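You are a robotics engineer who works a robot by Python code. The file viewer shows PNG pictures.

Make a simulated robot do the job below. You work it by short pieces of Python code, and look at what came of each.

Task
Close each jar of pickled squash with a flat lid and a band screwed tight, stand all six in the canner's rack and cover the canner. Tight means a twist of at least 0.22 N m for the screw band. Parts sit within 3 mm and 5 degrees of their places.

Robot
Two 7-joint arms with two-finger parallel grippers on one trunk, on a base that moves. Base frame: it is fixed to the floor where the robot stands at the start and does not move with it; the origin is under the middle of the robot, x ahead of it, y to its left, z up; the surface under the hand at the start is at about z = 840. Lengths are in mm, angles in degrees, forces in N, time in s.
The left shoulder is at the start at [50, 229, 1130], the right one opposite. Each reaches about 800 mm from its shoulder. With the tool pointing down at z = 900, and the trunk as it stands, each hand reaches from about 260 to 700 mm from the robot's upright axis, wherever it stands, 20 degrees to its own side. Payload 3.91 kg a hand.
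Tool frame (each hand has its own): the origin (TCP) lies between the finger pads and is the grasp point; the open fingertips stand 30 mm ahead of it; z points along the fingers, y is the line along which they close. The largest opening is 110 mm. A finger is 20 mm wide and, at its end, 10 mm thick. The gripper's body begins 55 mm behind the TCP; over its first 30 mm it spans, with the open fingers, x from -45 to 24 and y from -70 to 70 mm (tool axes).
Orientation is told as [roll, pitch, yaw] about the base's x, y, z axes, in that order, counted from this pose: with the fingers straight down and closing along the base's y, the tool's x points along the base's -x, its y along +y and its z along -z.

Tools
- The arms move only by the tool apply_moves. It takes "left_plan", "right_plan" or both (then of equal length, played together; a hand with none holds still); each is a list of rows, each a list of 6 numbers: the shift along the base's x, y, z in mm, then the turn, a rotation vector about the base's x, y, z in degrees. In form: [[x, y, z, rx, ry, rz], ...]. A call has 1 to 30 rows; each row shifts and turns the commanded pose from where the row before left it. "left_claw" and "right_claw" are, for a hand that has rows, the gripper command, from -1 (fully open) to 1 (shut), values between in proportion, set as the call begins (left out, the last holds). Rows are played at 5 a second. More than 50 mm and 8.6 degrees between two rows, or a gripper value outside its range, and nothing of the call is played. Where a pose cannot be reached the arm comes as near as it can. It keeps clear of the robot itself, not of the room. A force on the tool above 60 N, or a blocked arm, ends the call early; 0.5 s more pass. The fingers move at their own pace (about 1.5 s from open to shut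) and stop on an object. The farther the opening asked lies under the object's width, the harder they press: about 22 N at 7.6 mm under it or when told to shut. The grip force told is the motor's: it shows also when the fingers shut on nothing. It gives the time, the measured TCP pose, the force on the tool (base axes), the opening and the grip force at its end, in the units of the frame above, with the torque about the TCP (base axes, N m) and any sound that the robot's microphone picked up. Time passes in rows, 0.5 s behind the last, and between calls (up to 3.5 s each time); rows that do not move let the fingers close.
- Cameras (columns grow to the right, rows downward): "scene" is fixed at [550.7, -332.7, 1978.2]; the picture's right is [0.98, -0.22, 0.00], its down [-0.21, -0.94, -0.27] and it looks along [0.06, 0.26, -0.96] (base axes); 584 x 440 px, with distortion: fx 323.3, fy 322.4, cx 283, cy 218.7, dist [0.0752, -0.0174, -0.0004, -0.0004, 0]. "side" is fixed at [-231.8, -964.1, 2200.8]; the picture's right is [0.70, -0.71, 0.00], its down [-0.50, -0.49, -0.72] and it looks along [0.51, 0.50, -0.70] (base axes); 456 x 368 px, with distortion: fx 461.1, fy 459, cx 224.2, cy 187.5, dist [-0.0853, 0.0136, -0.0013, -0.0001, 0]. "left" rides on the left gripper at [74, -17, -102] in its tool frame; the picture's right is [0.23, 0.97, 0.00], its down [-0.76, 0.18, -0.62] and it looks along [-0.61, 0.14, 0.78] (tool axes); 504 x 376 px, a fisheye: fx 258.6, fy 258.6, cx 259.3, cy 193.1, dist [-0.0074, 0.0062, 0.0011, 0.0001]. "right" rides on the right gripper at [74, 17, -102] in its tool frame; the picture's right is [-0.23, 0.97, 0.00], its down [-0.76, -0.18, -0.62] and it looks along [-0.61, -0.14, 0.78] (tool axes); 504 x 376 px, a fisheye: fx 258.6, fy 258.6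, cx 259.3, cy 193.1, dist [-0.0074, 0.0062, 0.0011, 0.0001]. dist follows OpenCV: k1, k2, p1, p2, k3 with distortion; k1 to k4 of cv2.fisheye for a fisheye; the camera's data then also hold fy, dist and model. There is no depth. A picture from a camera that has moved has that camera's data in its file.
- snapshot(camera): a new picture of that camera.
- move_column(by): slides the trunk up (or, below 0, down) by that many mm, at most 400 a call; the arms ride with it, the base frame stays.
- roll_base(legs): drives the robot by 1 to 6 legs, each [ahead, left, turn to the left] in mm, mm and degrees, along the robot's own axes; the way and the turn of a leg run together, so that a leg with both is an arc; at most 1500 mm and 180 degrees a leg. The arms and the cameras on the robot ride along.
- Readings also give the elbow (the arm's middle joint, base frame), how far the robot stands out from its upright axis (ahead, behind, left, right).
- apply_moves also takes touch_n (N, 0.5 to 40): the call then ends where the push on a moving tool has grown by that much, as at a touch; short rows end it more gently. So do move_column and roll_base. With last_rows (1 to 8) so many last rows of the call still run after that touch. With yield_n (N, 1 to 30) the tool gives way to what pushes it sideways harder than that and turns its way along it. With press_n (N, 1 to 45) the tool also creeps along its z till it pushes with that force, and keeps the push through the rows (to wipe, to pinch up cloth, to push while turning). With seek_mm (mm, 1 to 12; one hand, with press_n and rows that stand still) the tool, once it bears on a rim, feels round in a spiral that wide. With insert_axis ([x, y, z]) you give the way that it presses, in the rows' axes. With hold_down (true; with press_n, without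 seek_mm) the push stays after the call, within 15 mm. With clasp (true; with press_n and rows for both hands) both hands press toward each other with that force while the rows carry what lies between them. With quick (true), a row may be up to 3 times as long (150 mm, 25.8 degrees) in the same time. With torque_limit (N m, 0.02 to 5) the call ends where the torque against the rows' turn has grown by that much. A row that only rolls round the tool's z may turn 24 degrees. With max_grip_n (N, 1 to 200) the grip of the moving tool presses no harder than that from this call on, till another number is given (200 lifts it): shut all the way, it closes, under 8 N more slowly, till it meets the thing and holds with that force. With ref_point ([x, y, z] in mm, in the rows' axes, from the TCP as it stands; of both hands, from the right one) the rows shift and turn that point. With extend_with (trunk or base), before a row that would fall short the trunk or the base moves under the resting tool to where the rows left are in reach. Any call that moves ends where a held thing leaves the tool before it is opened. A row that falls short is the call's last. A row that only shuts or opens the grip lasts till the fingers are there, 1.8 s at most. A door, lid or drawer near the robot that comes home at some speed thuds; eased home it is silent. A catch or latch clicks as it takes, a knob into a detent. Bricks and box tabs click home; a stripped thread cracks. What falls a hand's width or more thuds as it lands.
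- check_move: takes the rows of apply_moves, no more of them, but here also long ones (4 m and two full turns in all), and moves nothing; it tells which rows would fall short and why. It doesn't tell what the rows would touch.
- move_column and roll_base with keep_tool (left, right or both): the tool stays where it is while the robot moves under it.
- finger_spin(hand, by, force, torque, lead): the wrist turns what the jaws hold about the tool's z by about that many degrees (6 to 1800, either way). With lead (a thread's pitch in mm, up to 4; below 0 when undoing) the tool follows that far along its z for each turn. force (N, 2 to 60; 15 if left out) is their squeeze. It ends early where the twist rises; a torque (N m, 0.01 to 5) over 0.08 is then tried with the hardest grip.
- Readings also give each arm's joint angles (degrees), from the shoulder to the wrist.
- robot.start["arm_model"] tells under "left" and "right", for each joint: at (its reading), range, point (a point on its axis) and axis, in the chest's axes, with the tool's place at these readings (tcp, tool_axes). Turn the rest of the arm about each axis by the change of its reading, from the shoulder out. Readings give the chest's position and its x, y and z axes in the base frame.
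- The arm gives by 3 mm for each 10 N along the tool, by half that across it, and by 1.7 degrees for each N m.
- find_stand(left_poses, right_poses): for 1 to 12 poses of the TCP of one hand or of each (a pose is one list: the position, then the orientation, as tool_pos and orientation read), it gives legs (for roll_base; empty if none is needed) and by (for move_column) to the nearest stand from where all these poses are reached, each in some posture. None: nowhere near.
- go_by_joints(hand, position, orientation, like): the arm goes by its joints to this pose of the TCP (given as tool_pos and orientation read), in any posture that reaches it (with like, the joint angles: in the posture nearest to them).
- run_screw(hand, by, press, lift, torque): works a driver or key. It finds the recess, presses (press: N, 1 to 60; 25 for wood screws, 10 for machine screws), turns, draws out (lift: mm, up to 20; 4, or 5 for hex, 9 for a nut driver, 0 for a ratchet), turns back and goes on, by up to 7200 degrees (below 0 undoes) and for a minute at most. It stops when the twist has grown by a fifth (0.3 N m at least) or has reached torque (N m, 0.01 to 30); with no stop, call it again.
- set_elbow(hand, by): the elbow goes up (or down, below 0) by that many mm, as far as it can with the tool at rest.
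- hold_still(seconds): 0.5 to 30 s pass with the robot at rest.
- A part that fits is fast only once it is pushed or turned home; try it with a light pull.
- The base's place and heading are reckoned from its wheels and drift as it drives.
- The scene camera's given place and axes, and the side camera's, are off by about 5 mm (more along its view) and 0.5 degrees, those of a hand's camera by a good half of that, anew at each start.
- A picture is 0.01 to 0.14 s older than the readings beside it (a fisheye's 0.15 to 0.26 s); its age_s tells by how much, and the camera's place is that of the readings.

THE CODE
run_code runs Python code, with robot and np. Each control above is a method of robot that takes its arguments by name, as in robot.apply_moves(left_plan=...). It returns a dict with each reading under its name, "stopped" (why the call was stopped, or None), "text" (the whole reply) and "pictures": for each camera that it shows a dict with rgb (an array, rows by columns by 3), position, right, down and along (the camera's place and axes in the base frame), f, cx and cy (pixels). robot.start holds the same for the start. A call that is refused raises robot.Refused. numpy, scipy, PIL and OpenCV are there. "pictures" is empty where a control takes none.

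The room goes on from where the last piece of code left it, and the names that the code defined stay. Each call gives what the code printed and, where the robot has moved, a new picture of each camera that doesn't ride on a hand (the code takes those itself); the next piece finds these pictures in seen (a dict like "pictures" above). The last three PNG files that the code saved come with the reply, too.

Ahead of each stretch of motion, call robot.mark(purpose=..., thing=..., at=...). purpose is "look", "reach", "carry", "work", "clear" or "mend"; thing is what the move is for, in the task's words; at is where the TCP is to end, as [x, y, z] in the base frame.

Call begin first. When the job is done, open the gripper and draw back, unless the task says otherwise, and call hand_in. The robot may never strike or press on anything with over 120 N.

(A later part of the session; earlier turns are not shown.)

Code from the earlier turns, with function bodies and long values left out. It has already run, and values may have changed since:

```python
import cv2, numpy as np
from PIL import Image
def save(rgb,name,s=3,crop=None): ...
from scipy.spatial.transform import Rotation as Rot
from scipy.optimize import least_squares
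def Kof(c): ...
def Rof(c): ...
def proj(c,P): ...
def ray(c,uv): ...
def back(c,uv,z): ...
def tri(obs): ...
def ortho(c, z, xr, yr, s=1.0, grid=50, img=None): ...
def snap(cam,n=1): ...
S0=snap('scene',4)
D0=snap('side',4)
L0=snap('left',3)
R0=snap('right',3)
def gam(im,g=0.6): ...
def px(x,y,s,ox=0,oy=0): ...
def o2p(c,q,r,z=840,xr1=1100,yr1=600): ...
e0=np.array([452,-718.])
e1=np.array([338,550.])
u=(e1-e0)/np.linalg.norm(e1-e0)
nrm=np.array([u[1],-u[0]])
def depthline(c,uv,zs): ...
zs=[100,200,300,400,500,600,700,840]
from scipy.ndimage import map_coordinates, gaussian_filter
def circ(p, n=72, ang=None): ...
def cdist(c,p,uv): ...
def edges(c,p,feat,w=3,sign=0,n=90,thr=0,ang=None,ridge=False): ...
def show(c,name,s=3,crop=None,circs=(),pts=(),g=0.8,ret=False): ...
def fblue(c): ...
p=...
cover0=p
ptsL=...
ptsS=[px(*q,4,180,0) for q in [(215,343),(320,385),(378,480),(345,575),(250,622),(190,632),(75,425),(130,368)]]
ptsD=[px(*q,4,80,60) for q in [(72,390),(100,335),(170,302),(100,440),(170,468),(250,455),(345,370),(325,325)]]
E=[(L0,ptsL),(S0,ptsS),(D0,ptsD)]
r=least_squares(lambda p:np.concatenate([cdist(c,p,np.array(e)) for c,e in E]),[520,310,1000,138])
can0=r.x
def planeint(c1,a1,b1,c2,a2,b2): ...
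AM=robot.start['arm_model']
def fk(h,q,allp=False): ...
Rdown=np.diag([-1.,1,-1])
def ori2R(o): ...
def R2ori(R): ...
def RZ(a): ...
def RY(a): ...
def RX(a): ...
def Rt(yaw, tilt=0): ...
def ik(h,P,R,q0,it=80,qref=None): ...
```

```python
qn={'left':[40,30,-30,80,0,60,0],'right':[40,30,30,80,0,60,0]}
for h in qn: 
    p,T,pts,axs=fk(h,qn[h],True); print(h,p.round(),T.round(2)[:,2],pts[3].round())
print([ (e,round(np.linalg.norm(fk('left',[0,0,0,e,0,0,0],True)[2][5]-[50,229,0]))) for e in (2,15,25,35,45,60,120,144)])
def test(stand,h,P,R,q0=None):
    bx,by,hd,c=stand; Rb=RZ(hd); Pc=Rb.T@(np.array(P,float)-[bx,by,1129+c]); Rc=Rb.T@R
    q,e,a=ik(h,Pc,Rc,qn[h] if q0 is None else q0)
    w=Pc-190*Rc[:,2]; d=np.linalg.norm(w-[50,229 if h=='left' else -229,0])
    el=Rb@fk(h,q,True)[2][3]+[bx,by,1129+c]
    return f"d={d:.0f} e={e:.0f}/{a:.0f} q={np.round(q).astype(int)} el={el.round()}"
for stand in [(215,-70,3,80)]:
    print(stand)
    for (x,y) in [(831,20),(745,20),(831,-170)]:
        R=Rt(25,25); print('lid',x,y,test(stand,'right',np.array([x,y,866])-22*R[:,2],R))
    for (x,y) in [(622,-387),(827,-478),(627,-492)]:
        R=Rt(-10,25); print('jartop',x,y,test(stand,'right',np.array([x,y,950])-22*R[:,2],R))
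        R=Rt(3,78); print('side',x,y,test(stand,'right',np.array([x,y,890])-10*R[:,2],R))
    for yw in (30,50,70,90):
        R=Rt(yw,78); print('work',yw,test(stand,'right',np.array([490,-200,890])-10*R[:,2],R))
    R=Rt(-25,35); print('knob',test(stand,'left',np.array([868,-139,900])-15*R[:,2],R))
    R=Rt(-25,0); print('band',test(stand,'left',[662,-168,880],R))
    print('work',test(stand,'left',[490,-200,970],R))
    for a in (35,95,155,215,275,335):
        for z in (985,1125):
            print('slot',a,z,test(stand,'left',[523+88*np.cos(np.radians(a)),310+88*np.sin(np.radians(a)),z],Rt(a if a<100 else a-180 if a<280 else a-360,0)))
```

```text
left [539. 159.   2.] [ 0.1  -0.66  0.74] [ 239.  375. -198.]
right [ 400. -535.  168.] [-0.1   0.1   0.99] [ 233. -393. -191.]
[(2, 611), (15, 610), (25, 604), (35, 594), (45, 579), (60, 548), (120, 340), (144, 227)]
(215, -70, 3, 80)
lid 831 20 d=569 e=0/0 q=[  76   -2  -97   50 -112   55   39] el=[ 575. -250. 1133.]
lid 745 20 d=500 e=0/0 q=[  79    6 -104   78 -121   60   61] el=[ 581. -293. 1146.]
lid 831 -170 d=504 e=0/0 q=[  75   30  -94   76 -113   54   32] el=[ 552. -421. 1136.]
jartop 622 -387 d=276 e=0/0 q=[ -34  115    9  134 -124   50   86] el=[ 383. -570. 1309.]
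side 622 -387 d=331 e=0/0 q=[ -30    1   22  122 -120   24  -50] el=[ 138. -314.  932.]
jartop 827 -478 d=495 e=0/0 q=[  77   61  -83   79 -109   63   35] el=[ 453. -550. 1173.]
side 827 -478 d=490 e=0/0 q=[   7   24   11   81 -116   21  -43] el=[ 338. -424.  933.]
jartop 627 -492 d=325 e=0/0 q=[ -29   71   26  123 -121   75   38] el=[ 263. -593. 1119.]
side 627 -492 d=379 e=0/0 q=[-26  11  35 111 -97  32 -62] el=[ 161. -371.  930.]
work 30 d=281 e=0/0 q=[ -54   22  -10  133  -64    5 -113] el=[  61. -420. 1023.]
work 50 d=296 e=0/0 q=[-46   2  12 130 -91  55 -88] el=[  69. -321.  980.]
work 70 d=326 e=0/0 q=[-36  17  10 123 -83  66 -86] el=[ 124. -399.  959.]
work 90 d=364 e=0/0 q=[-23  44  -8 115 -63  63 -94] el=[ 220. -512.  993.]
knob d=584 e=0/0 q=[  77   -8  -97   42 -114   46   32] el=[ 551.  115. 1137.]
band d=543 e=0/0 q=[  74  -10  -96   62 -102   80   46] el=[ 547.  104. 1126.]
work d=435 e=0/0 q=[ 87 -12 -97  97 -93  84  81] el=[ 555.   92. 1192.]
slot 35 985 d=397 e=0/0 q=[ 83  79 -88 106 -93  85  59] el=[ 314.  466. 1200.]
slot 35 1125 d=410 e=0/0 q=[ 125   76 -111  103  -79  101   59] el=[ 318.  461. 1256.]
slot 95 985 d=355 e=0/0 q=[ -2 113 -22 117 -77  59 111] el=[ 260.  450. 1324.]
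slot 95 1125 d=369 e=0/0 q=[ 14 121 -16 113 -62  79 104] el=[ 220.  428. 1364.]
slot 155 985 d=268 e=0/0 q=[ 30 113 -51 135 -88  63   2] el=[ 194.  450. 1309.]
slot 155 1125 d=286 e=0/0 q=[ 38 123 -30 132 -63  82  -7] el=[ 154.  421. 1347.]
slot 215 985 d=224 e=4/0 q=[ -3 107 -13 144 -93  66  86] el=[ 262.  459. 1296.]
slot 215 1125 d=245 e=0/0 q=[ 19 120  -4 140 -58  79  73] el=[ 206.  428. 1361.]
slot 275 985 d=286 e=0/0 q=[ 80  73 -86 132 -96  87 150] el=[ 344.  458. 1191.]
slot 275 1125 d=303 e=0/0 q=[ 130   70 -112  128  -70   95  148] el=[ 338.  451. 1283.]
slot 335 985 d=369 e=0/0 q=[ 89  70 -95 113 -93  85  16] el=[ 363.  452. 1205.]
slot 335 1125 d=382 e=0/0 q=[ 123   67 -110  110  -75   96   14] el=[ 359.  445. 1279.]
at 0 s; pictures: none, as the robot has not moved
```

```python
for stand in [(165,-70,0,40)]:
    print(stand)
    for (x,y) in [(831,20),(745,20),(831,-170)]:
        R=Rt(25,35); print('lid',x,y,test(stand,'right',np.array([x,y,866])-25*R[:,2],R))
    for (x,y) in [(622,-387),(827,-478),(627,-492)]:
        R=Rt(-10,35); print('jartop',x,y,test(stand,'right',np.array([x,y,950])-25*R[:,2],R))
        R=Rt(3,76); print('side',x,y,test(stand,'right',np.array([x,y,890])-10*R[:,2],R))
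    for yw in (30,50,70,90):
        R=Rt(yw,76); print('work',yw,test(stand,'right',np.array([485,-200,890])-10*R[:,2],R))
    R=Rt(-25,42); print('knob',test(stand,'left',np.array([868,-139,900])-20*R[:,2],R))
    R=Rt(-25,0); print('band',test(stand,'left',[662,-168,880],R))
    print('work',test(stand,'left',[485,-200,970],R))
    for a in (35,95,155,215,275,335):
        for z in (985,1125):
            print('slot',a,z,test(stand,'left',[523+88*np.cos(np.radians(a)),310+88*np.sin(np.radians(a)),z],Rt(a if a<100 else a-180 if a<280 else a-360,0)))
    for yw in (-60,-30,0,30):
        R=Rt(yw,36); print('cover on',yw,test(stand,'left',np.array([523,310,1025])-20*R[:,2],R))
```

```text
(165, -70, 0, 40)
lid 831 20 d=584 e=0/0 q=[  78   -7  -97   42 -113   47   34] el=[ 514. -242. 1106.]
lid 745 20 d=512 e=0/0 q=[  83    3 -105   74 -124   52   61] el=[ 523. -298. 1128.]
lid 831 -170 d=526 e=0/0 q=[  78   25  -94   69 -113   46   27] el=[ 497. -414. 1108.]
jartop 622 -387 d=296 e=0/0 q=[ -39  123   19  130 -128   48   92] el=[ 338. -556. 1292.]
side 622 -387 d=329 e=0/0 q=[ -14   -4   23  122 -138   41  -39] el=[ 160. -285.  864.]
jartop 827 -478 d=517 e=0/0 q=[  84   53  -89   72 -112   56   36] el=[ 416. -535. 1150.]
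side 827 -478 d=514 e=0/0 q=[  22   25    2   73 -128   25  -30] el=[ 339. -432.  917.]
jartop 627 -492 d=340 e=0/0 q=[ -18  105    0  120 -119   45   60] el=[ 258. -599. 1238.]
side 627 -492 d=377 e=0/0 q=[ -15   17   28  111 -119   36  -38] el=[ 157. -398.  880.]
work 30 d=252 e=0/0 q=[ -43    2   -1  139 -125   34  -57] el=[  17. -308.  930.]
work 50 d=277 e=0/0 q=[ -35   20    2  134 -102   43  -63] el=[  66. -406.  918.]
work 70 d=319 e=0/0 q=[-23  32   0 125 -83  57 -71] el=[ 129. -461.  919.]
work 90 d=368 e=0/0 q=[ -6  47 -16 114 -64  63 -83] el=[ 213. -521.  952.]
knob d=588 e=0/0 q=[  80   -5  -97   39 -112   40   31] el=[ 517.  113. 1115.]
band d=563 e=0/0 q=[ 80  -9 -95  54 -95  81  39] el=[ 513.   89. 1117.]
work d=449 e=0/0 q=[ 97  -8 -97  93 -84  81  75] el=[ 517.   96. 1203.]
slot 35 985 d=430 e=0/0 q=[ 97  76 -97  98 -88  89  57] el=[ 310.  455. 1178.]
slot 35 1125 d=454 e=0/0 q=[ 132   70 -117   92  -76  102   55] el=[ 314.  443. 1245.]
slot 95 985 d=384 e=0/0 q=[ -4 115 -14 110 -71  66 108] el=[ 242.  442. 1293.]
slot 95 1125 d=410 e=0/0 q=[  6 123  -7 103 -57  83 102] el=[ 216.  419. 1339.]
slot 155 985 d=296 e=0/0 q=[ 27 113 -38 130 -79  70   0] el=[ 179.  448. 1276.]
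slot 155 1125 d=330 e=0/0 q=[ 28 125 -18 122 -57  85  -8] el=[ 151.  418. 1328.]
slot 215 985 d=257 e=0/0 q=[ 33  90 -31 138 -89  91  83] el=[ 235.  469. 1169.]
slot 215 1125 d=295 e=0/0 q=[ 140   83 -109  130  -65  109   85] el=[ 258.  464. 1209.]
slot 275 985 d=322 e=0/0 q=[ 100   72 -100  124  -88   88  147] el=[ 331.  447. 1186.]
slot 275 1125 d=354 e=0/0 q=[ 136   66 -114  117  -66   98  144] el=[ 322.  434. 1266.]
slot 335 985 d=404 e=0/0 q=[  99   67 -100  105  -87   88   12] el=[ 351.  437. 1187.]
slot 335 1125 d=430 e=0/0 q=[ 129   62 -114   98  -71   98    9] el=[ 347.  423. 1265.]
cover on -60 d=358 e=0/0 q=[ 38 110 -46 116 -46  57 -61] el=[ 168.  455. 1251.]
cover on -30 d=294 e=0/0 q=[ 51 115 -56 130 -69  43 -17] el=[ 130.  446. 1251.]
cover on 0 d=240 e=0/0 q=[  48  114  -50  141 -104   49   43] el=[ 139.  448. 1254.]
cover on 30 d=222 e=7/1 q=[  12  113  -14  144 -116   68   91] el=[ 209.  446. 1287.]
at 0 s; pictures: none, as the robot has not moved
```

```python
def brief(r):
    s=f"t={r['time']} stopped={r['stopped']}"
    for h in('left','right'):
        if h+'_tool_pos' in r:
            s+=f"\n {h}: p={r[h+'_tool_pos']} o={r[h+'_orientation']} F={r[h+'_contact_force']} T={r[h+'_torque']} open={r[h+'_opening']} g={r[h+'_grasp_force']} q={r[h+'_joint angles']} el={r[h+'_elbow']}"
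    print(s+f"\n base={r.get('robot x, y, heading')} chest={r.get('chest position')}")
robot.mark(purpose='reach',thing="canner's cover",at=[607,11,1180])
r=robot.move_column(by=40); brief(r)
r=robot.roll_base(legs=[[163,-73,0]]); print(r['text']); last=r
L1=snap('left',3); R1=snap('right',3)
show(L1,'a.png',2.5); show(R1,'b.png',2.5)
```

```text
t=1.1 stopped=None
 left: p=[444.1, 84.1, 1179.9] o=[0.0, 0.0, -0.1] F=[-0.3, 0.2, 0.2] T=[-0.01, 0.02, 0.01] open=110.0 g=0.0 q=[106.4, 23.9, -75.5, 88.3, -74.6, 111.0, -110.7] el=[326.1, 334.9, 1260.0]
 right: p=[387.6, -255.2, 1181.8] o=[-0.1, 0.0, 0.0] F=[-0.4, 0.5, -0.9] T=[0.02, -0.02, 0.02] open=110.2 g=0.0 q=[-19.7, 137.0, 37.0, 107.2, -45.9, 84.8, -141.3] el=[144.3, -433.4, 1385.0]
 base=[2.0, 2.5, 0.2] chest=[-0.1, -0.2, 1169.4]
time: 6.8
left_tool_pos: [554.4, 34.2, 1180.1]
left_orientation: [0.0, 0.0, -0.1]
left_contact_force: [-0.3, -0.3, 0.3]
left_torque: [0.0, 0.01, -0.01]
left_opening: 110.0
left_grasp_force: 0.0
left_joint angles: [106.5, 23.7, -75.5, 88.1, -74.5, 111.1, -110.8]
left_elbow: [438.4, 286.8, 1257.3]
right_tool_pos: [495.8, -304.3, 1183.9]
right_orientation: [-0.1, -0.1, 0.0]
right_contact_force: [0.3, -0.2, -0.9]
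right_torque: [0.0, 0.0, -0.02]
right_opening: 110.2
right_grasp_force: 0.0
right_joint angles: [-19.6, 137.0, 37.1, 107.1, -45.9, 84.9, -141.4]
right_elbow: [252.5, -482.4, 1388.6]
trunk travel left (down, up): [-390.0, 113.0]
robot x, y, heading: [107.6, -47.8, -0.1]
stands out: [490.0, 295.0, 403.0, 506.0]
chest position: [110.2, -48.3, 1170.3]
chest axes: [[1.0, -0.0009, 0.0], [0.0009, 1.0, 0.0], [0.0, 0.0, 1.0]]
stops so far: 1
stopped in leg 1: the robot was blocked (the scanner: something stands in the base's way); the commanded pose is now the measured one
at 7 s; pictures: scene, side, a.png, b.png
```

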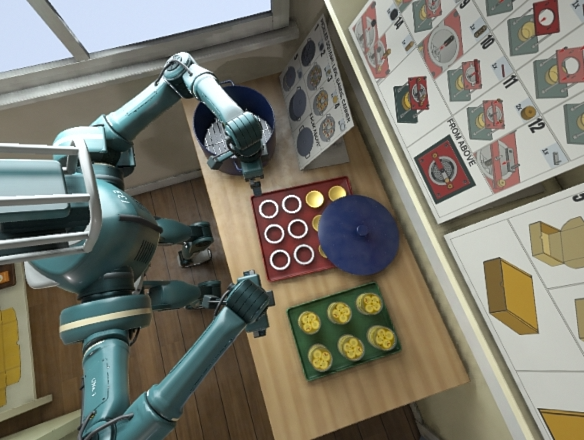

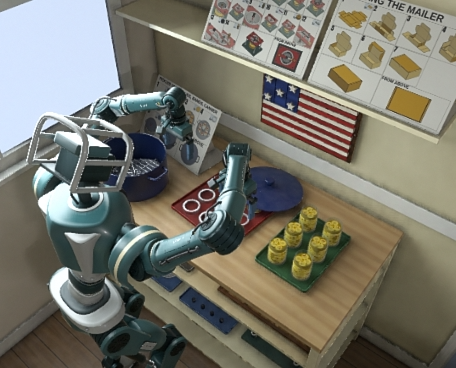

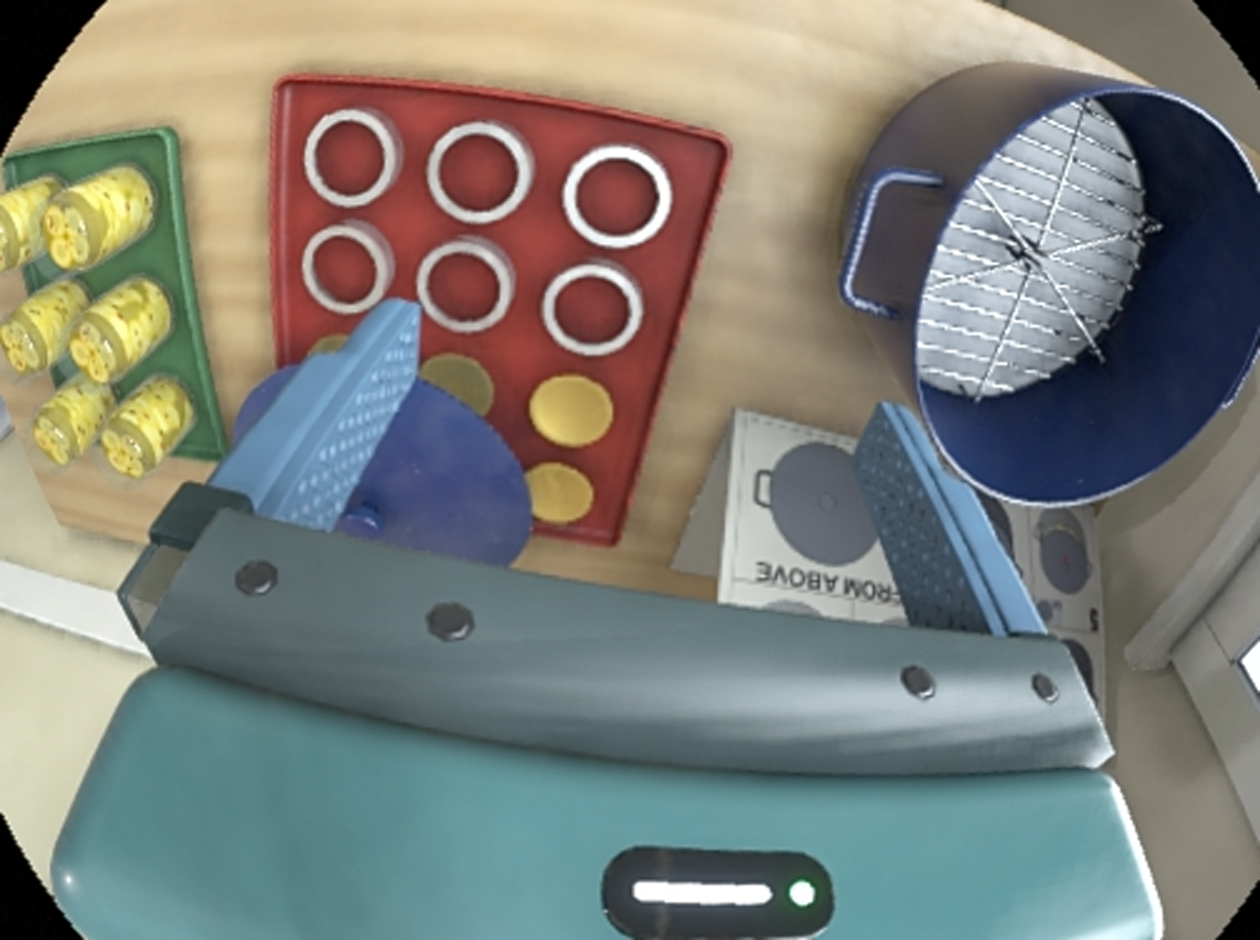

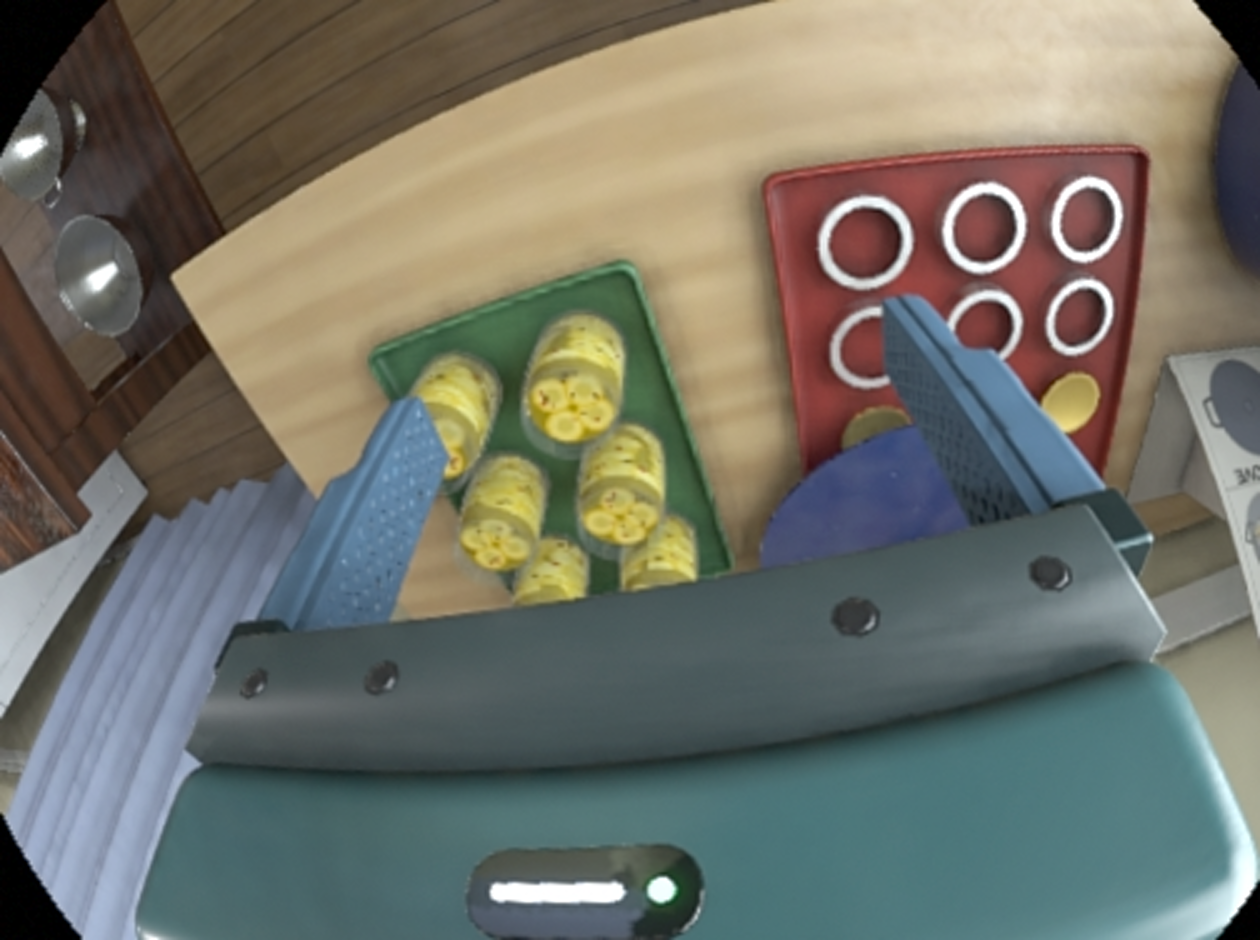

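```python
S1=snap('scene',3); D1=snap('side',3)
robot.mark(purpose='reach',thing="canner's cover",at=[562,-60,1180])
r=robot.roll_base(legs=[[0,0,-12]]); print(r['text']); last=r
L2=snap('left',3); R2=snap('right',3)
show(L2,'a.png',2.5); show(R2,'b.png',2.5)
```

```text
time: 8.1
left_tool_pos: [562.3, -66.0, 1180.9]
left_orientation: [0.0, 0.0, -12.6]
left_contact_force: [0.0, -0.1, -0.4]
left_torque: [0.0, 0.0, -0.02]
left_opening: 110.0
left_grasp_force: 0.0
left_joint angles: [106.6, 23.7, -75.5, 88.1, -74.5, 111.1, -110.8]
left_elbow: [502.4, 208.1, 1258.2]
right_tool_pos: [432.0, -382.5, 1183.2]
right_orientation: [0.0, 0.0, -12.7]
right_contact_force: [0.1, 0.9, 0.3]
right_torque: [0.0, 0.0, -0.02]
right_opening: 110.2
right_grasp_force: 0.0
right_joint angles: [-19.6, 137.0, 37.1, 107.2, -45.9, 84.9, -141.4]
right_elbow: [154.9, -500.6, 1386.7]
trunk travel left (down, up): [-390.0, 113.0]
robot x, y, heading: [110.8, -48.8, -12.5]
stands out: [490.0, 295.0, 404.0, 506.0]
chest position: [110.4, -47.9, 1170.3]
chest axes: [[0.9757, -0.219, -0.0001], [0.219, 0.9757, -0.0004], [0.0002, 0.0004, 1.0]]
stops so far: 1
at 8 s; pictures: scene, side, a.png, b.png
```

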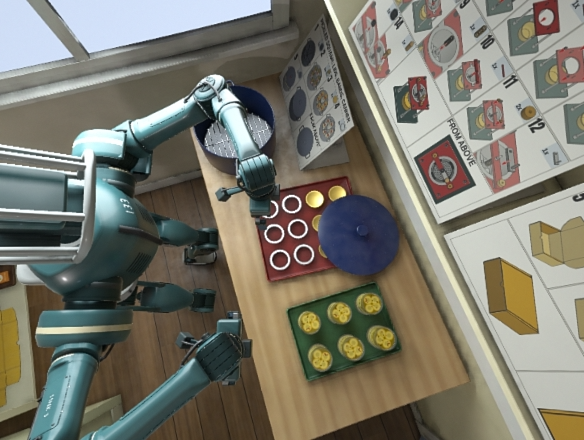

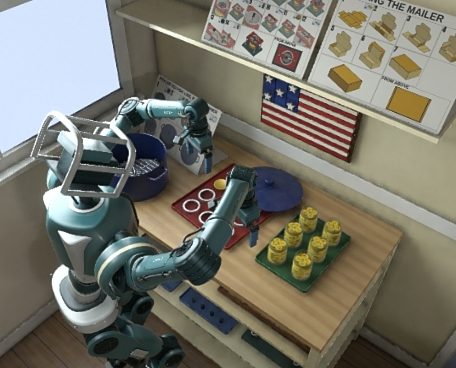

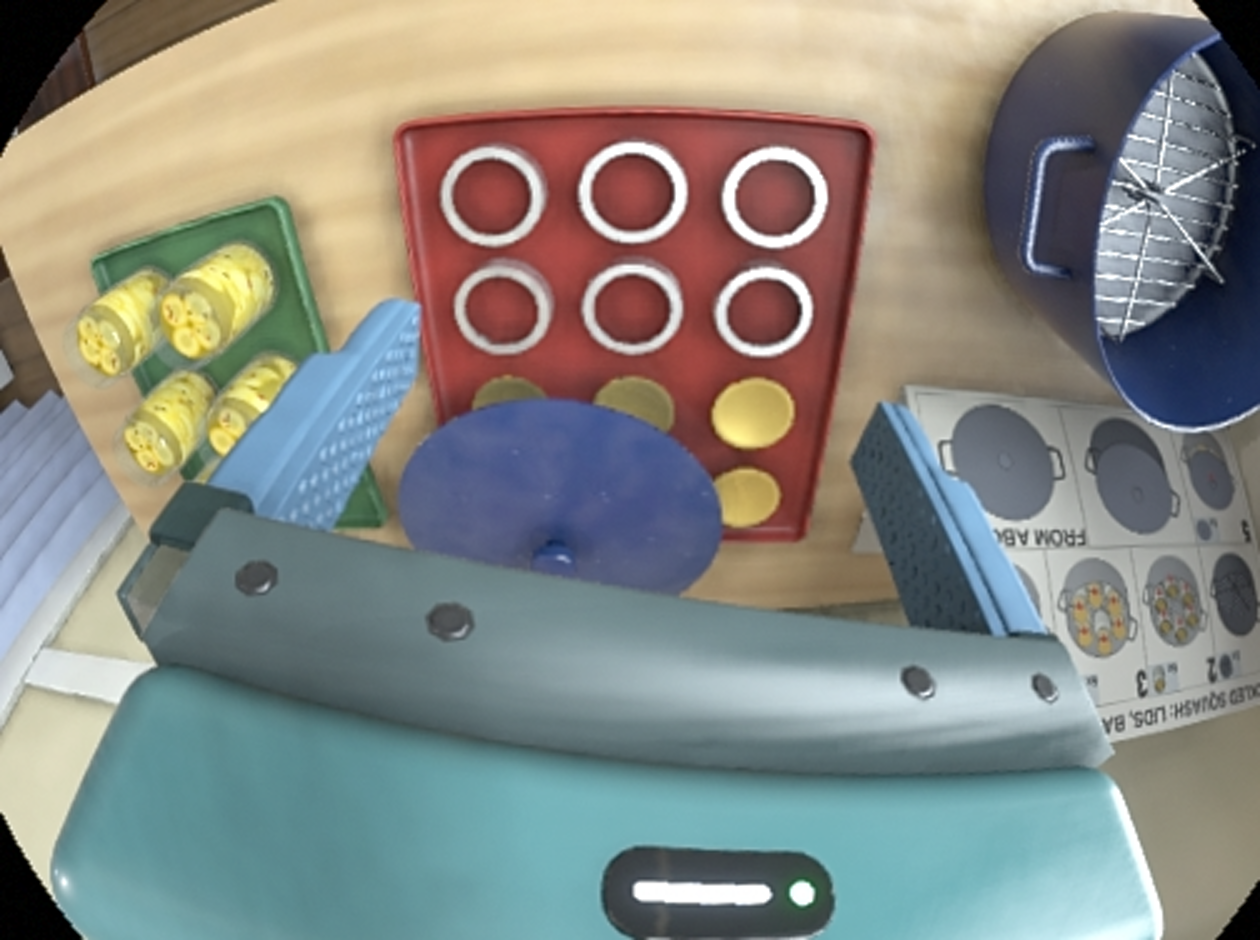

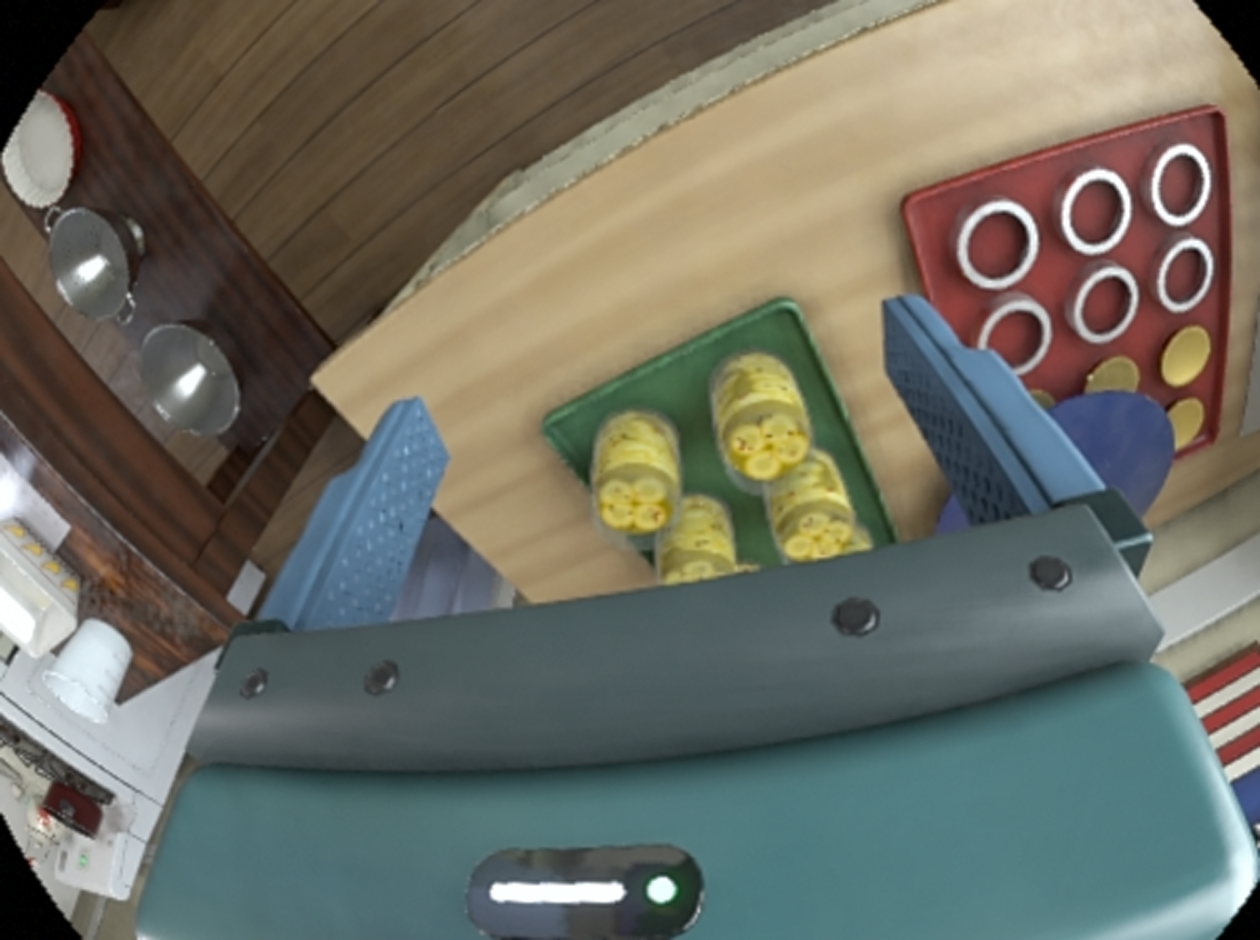

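```python
S2=snap('scene',3); D2=snap('side',3)
a=show(L1,'',14,(120,185,175,225),ret=True); b=show(L2,'',14,(195,200,250,240),ret=True)
Image.fromarray(np.hstack([a,b])).save('a.png')
def cov_edges(c,p,w,ang):
    return edges(c,p,fblue(c),w,-1,thr=6,ang=ang)
p=cover0.copy()
for w in (8,4,3):
    E=[(L2,cov_edges(L2,p,w,np.arange(65,275,4))),(R2,cov_edges(R2,p,w,np.arange(70,180,4))),(S2,cov_edges(S2,p,w,np.arange(0,360,8)))]
    r=least_squares(lambda p:np.concatenate([cdist(c,p,e) for c,e in E]),p,loss='soft_l1',x_scale=[1,1,1,1,.01,.01]); p=r.x
print(np.round(p,3),np.std(r.fun))
show(L2,'b.png',6,(150,140,310,250),[p],E[0][1])
show(L2,'c.png',9,(400,190,504,300))
```

```text
[ 8.63645e+02 -1.41203e+02  8.72894e+02  1.43966e+02  1.17000e-01
 -2.00000e-03] 1.7577840893614358
at 8 s; pictures: a.png, b.png, c.png
```

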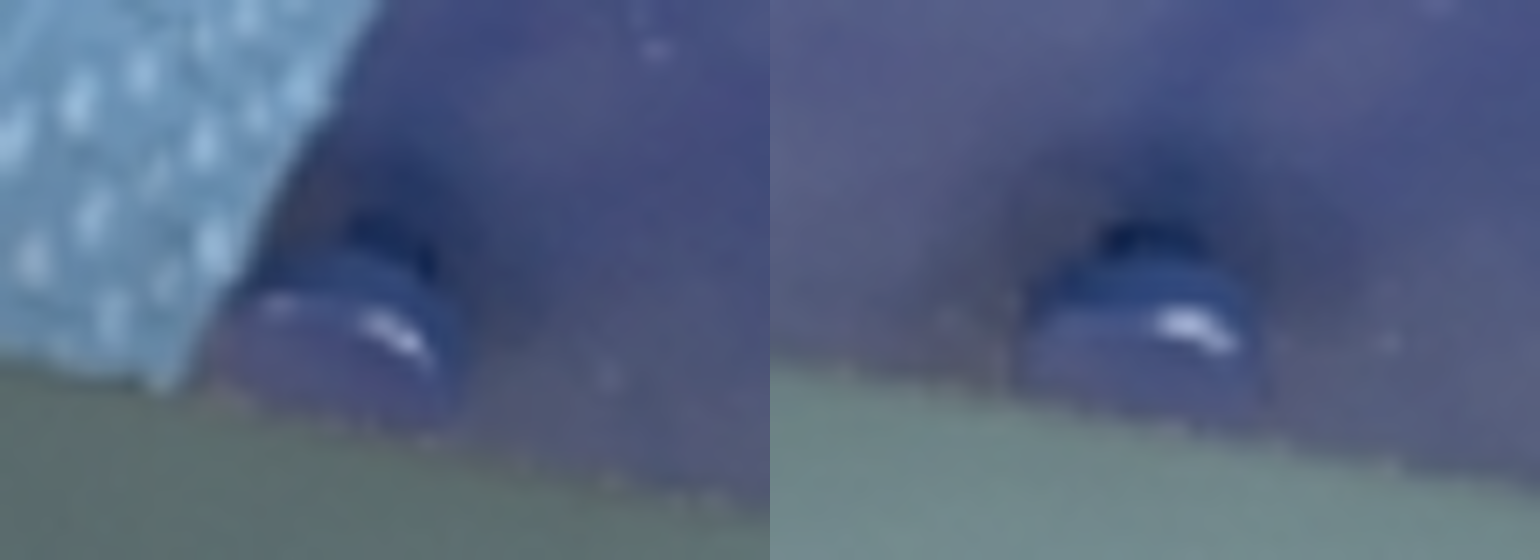

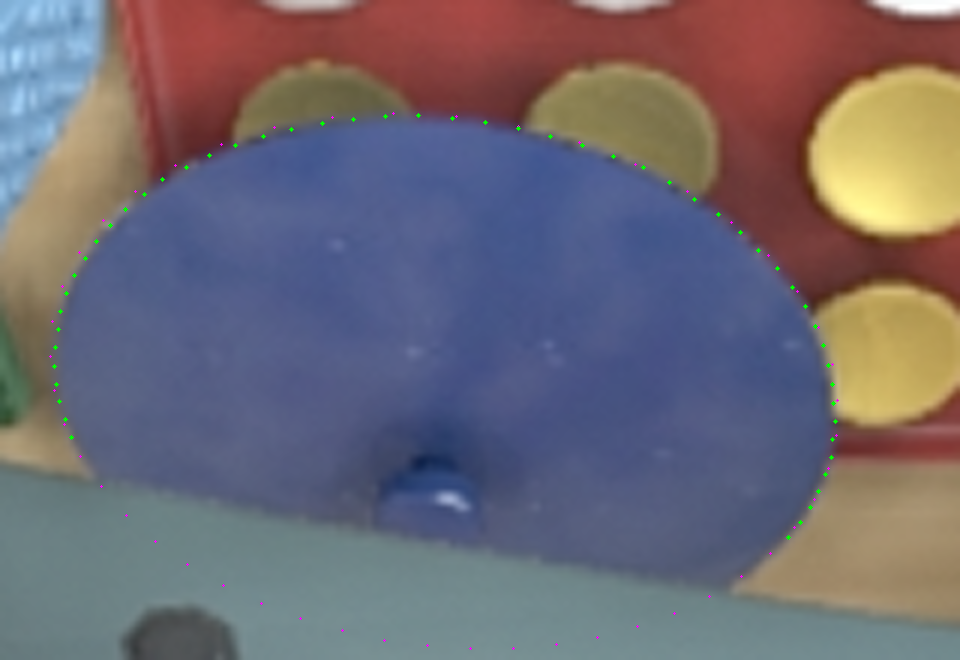

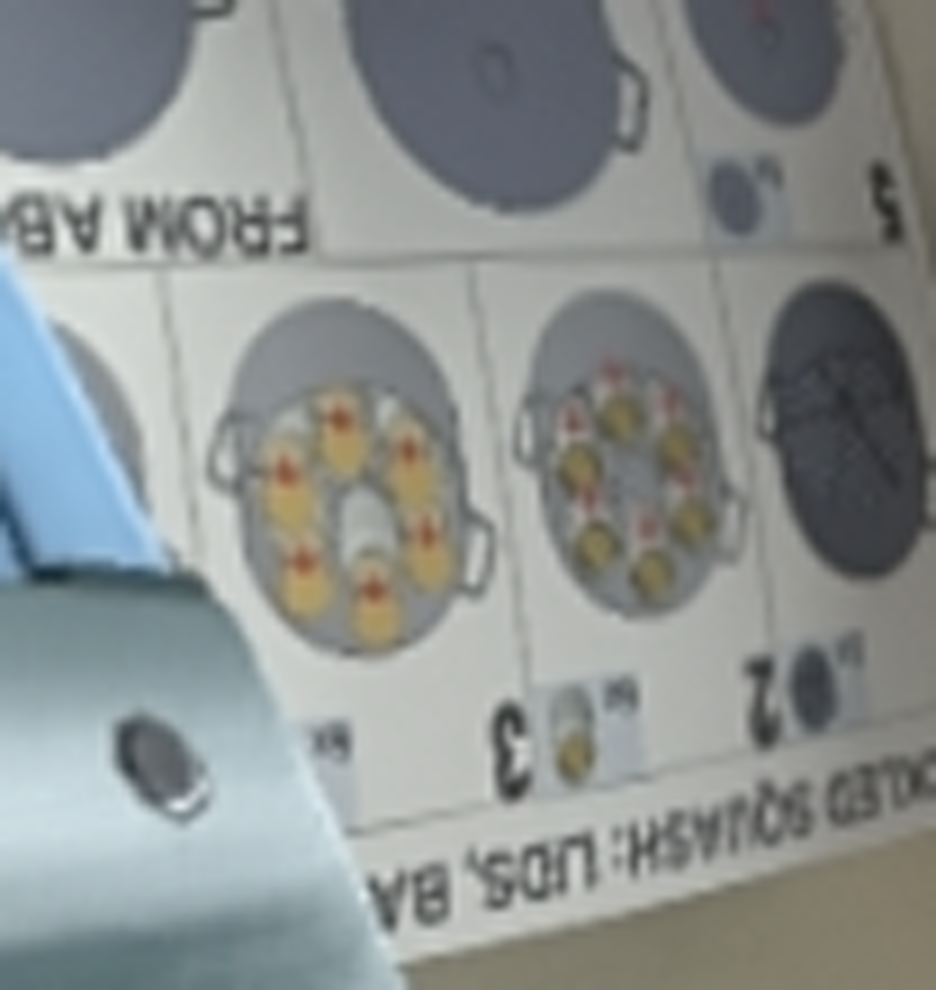

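```python
import pickle
def S2R(s): return RZ(s[3])@RY(-s[4])@RX(s[5])@RZ(180)@Rdown
def R2S(R,yaw_near=0):
    M=R@Rdown.T@RZ(180).T
    y,p,ro=Rot.from_matrix(M).as_euler('ZYX',degrees=True)
    y=y+360*np.round((yaw_near-y)/360); return np.array([y,-p,ro])
YAW={'left':167,'right':167}
def pose(h,r=None):
    r=r or last; return np.array(r[h+'_tool_pos'],float),ori2R(r[h+'_orientation'])
def state(h,r=None):
    P,R=pose(h,r); return np.r_[P,R2S(R,YAW[h])]
def curve(s0,wps,rad=30):
    W=[np.array(s0,float)]+[np.r_[w,np.zeros(6-len(w))].astype(float) for w in wps]
    sc=np.array([1,1,1,5.6,5.6,5.6])
    def L(a,b): d=(b-a)*sc; return max(np.linalg.norm(d[:3]),np.linalg.norm(d[3:]),1e-6)
    rads=rad if hasattr(rad,'__len__') else [rad]*len(W)
    pts=[W[0]]
    for i in range(1,len(W)-1):
        a,b,c=W[i-1],W[i],W[i+1]; rr=rads[i-1]
        A=b+(a-b)*min(.5,rr/L(a,b)); C=b+(c-b)*min(.5,rr/L(b,c))
        for t in np.linspace(0,1,12): pts.append((1-t)**2*A+2*t*(1-t)*b+t*t*C)
    pts.append(W[-1]); pts=np.array(pts)
    s=np.r_[0,np.cumsum([L(a,b) for a,b in zip(pts[:-1],pts[1:])])]
    return pts,s
def profile(Ltot,v,acc,dec,n=None):
    for k in range(1,200):
        i=np.arange(k); st=np.minimum(np.minimum(acc*(i+1),dec*(k-i)),v)
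        if st.sum()>=Ltot and (n is None or k>=n): return np.cumsum(st)*Ltot/st.sum()
def plan(h,wps,v=44,acc=15,dec=10,rad=30,n=None,s0=None):
    s0=state(h) if s0 is None else s0
    pts,s=curve(s0,wps,rad); u=profile(s[-1],v,acc,dec,n)
    S=np.array([np.interp(u,s,pts[:,j]) for j in range(6)]).T
    rows=[]; prev=s0
    for x in S:
        rows.append(np.r_[x[:3]-prev[:3],np.degrees(Rot.from_matrix(S2R(x)@S2R(prev).T).as_rotvec())].round(3).tolist()); prev=x
    return rows,S
def claw(w): return float(np.clip(1-2*w/110,-1,1))
def run(L=None,R=None,lo=None,ro=None,quiet=False,**kw):
    global last
    a={}; n=max(len(L or []),len(R or []))
    if L is not None: a['left_plan']=list(L)+[[0]*6]*(n-len(L))
    if R is not None: a['right_plan']=list(R)+[[0]*6]*(n-len(R))
    if lo is not None: a['left_claw']=claw(lo)
    if ro is not None: a['right_claw']=claw(ro)
    r=robot.apply_moves(**a,**kw); last=r
    for h,rows in(('left',L),('right',R)):
        if rows is not None:
            if not r['stopped']: YAW[h]+=sum(x[5] for x in rows)
            YAW[h]=state(h)[3]
            if not quiet: print(f"t={r['time']} {h} s={state(h).round(1).tolist()} F={r[h+'_contact_force']} T={r[h+'_torque']} open={r[h+'_opening']} g={r[h+'_grasp_force']} q={r[h+'_joint angles']} el={r[h+'_elbow']}")
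    extra=[l for l in r['text'].split('\n') if not l.startswith(('time','left_','right_','trunk','robot x','stands','chest','stops so far'))]
    if extra or r['stopped']: print('  >>',r['stopped'],extra)
    return r
def chk(L=None,R=None):
    a={}; n=max(len(L or []),len(R or []))
    if L is not None: a['left_plan']=list(L)+[[0]*6]*(n-len(L))
    if R is not None: a['right_plan']=list(R)+[[0]*6]*(n-len(R))
    print(n,'rows:',robot.check_move(**a)['text'])
VIEWS=[]; STAND=2
def look(h,n=3,tag=''):
    c=snap(h,n); c['tool']=pose(h); c['stand']=STAND; c['hand']=h; c['tag']=tag; c['open']=last[h+'_opening']; VIEWS.append(c); return c
for h,c in(('left',L2),('right',R2)):
    c['tool']=pose(h); c['stand']=2; c['hand']=h; c['tag']='start'; VIEWS.append(c)
def tipat(P,yaw,tilt,d,roll=0):
    s=np.r_[P,yaw,tilt,roll].astype(float); s[:3]-=d*S2R(s)[:,2]; return s
print(state('left'),state('right'))
kn=np.array([868,-140,903.])
pre=tipat(kn,335,45,110); print(pre)
rows,S=plan('left',[pre],acc=22,dec=15)
chk(rows)
chk(plan('left',[pre,tipat(kn,335,45,15)],v=60,acc=60,dec=60)[0])
```

```text
[ 562.3  -66.  1180.9  167.4   -0.     0. ] [ 432.  -382.5 1183.2  167.3   -0.     0. ]
[ 797.50579797 -107.12801374  980.78174593  335.           45.
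    0.        ]
24 rows: every row is in reach
18 rows: every row is in reach
at 8 s; pictures: scene, side
```

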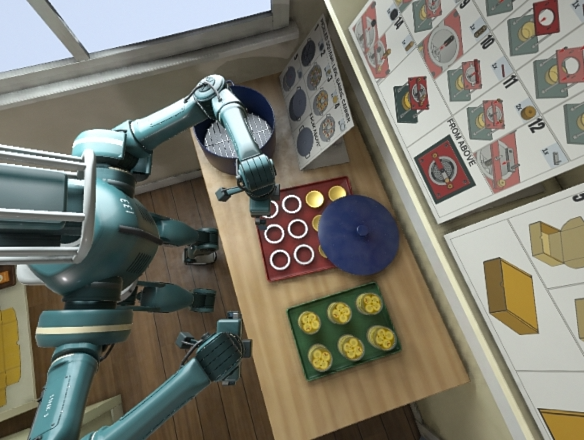

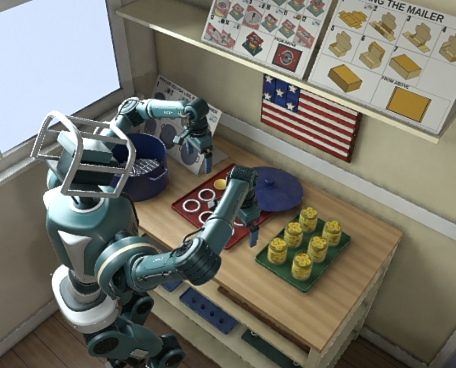

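```python
robot.mark(purpose='reach',thing="canner's cover",at=[858,-135,914])
s0=state('left'); mid=(s0+pre)/2; mid[4]=12; mid[0]-=10
rows,S=plan('left',[mid,pre],acc=22,dec=15,rad=250)
run(L=rows,lo=66)
L3=look('left',tag='preknob')
show(L3,'a.png',2.5)
```

```text
t=13.2 left s=[796.5, -105.5, 980.4, 335.2, 45.0, -0.0] F=[-0.1, -0.7, 0.2] T=[0.0, 0.02, 0.02] open=66.2 g=0.0 q=[96.0, 21.7, -110.6, 72.7, -117.3, 42.2, 57.9] el=[517.8, 192.8, 1193.9]
  >> None ["left joints allow a turn about the tool's z of: [240.0, -150.0]"]
at 13 s; pictures: scene, side, a.png
```

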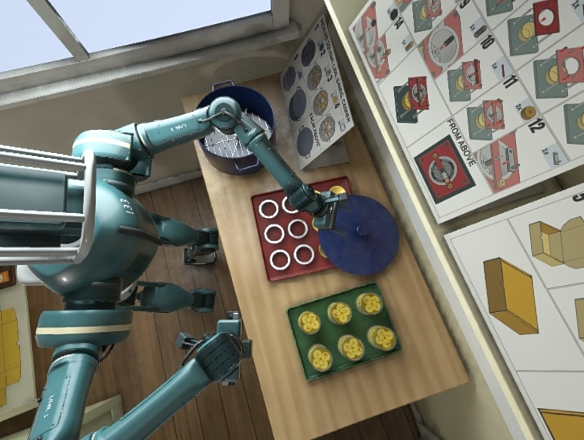

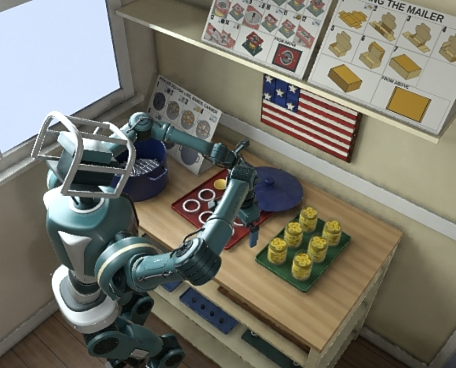

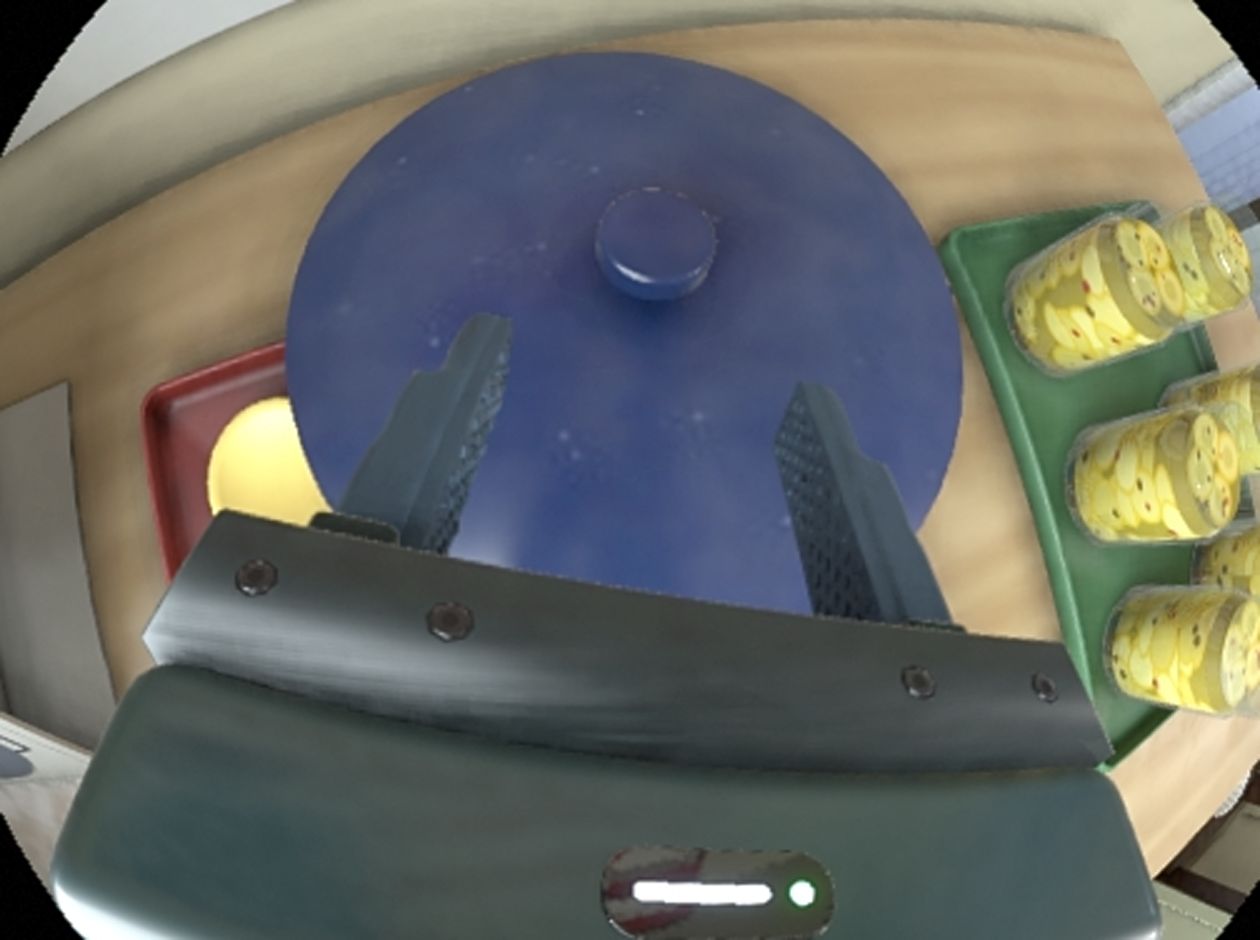

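```python
def t2w(c,pt): P,R=c['tool']; return P+np.asarray(pt,float)@R.T
def fing(c,w):
    return [proj(c,t2w(c,[x,s*(w/2+t),z])) for s in(-1,1) for x in(-10,10) for t,z in((0,30),(10,30),(0,0))]
a=show(L3,'',7,(160,105,360,215),pts=fing(L3,66.2),ret=True); b=show(L2,'',6,(140,105,373,215),pts=fing(L2,110),ret=True)
Image.fromarray(np.vstack([a[:,:1398],b])).save('a.png')
for c in (L2,L3,R2):
    P,R=c['tool']; print((c['position']-P)@R, (Rof(c)@R).round(4).tolist())
p=np.array([863.6,-141.2,872.9,144,.117,0])
for w in (8,4,3):
    E=[(L2,cov_edges(L2,p,w,np.arange(65,275,4))),(L3,cov_edges(L3,p,w,np.arange(-140,95,4)))]
    r=least_squares(lambda p:np.concatenate([cdist(c,p,e) for c,e in E]),p,loss='soft_l1',x_scale=[1,1,1,1,.01,.01]); p=r.x
print(np.round(p,3),np.std(r.fun)); cover1=p
print(tri([(L3,px(656,237,2.5)),(L2,px(1145-770,365,14,195,200))]),tri([(L3,px(656,237,2.5)),(S2,px(577,450,10,305,185))]))
show(L3,'b.png',12,(225,60,300,130))
show(L3,'c.png',8,(385,70,504,300))
```

```text
[  74.45326012  -15.31019456 -101.8       ] [[0.2267, 0.974, -0.0004], [-0.7625, 0.1773, -0.6223], [-0.606, 0.1414, 0.7828]]
[  73.541261    -15.90117689 -103.09401294] [[0.2266, 0.974, -0.0019], [-0.762, 0.1761, -0.6232], [-0.6066, 0.1426, 0.7821]]
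[  75.36922053   16.94492834 -103.3       ] [[-0.2266, 0.974, -0.0004], [-0.7626, -0.1777, -0.622], [-0.6059, -0.1406, 0.783]]
[ 8.66955e+02 -1.41102e+02  8.72748e+02  1.43157e+02  8.70000e-02
  1.40000e-02] 0.4233689296731353
(array([ 877.10144066, -143.17801255,  903.54652351]), [array([-1.9,  1. ]), array([-0.8,  0.3])]) (array([ 868.16415484, -140.62637283,  919.45930768]), [array([1.3, 2.3]), array([ 0.5, -0.3])])
at 13 s; pictures: a.png, b.png, c.png
```

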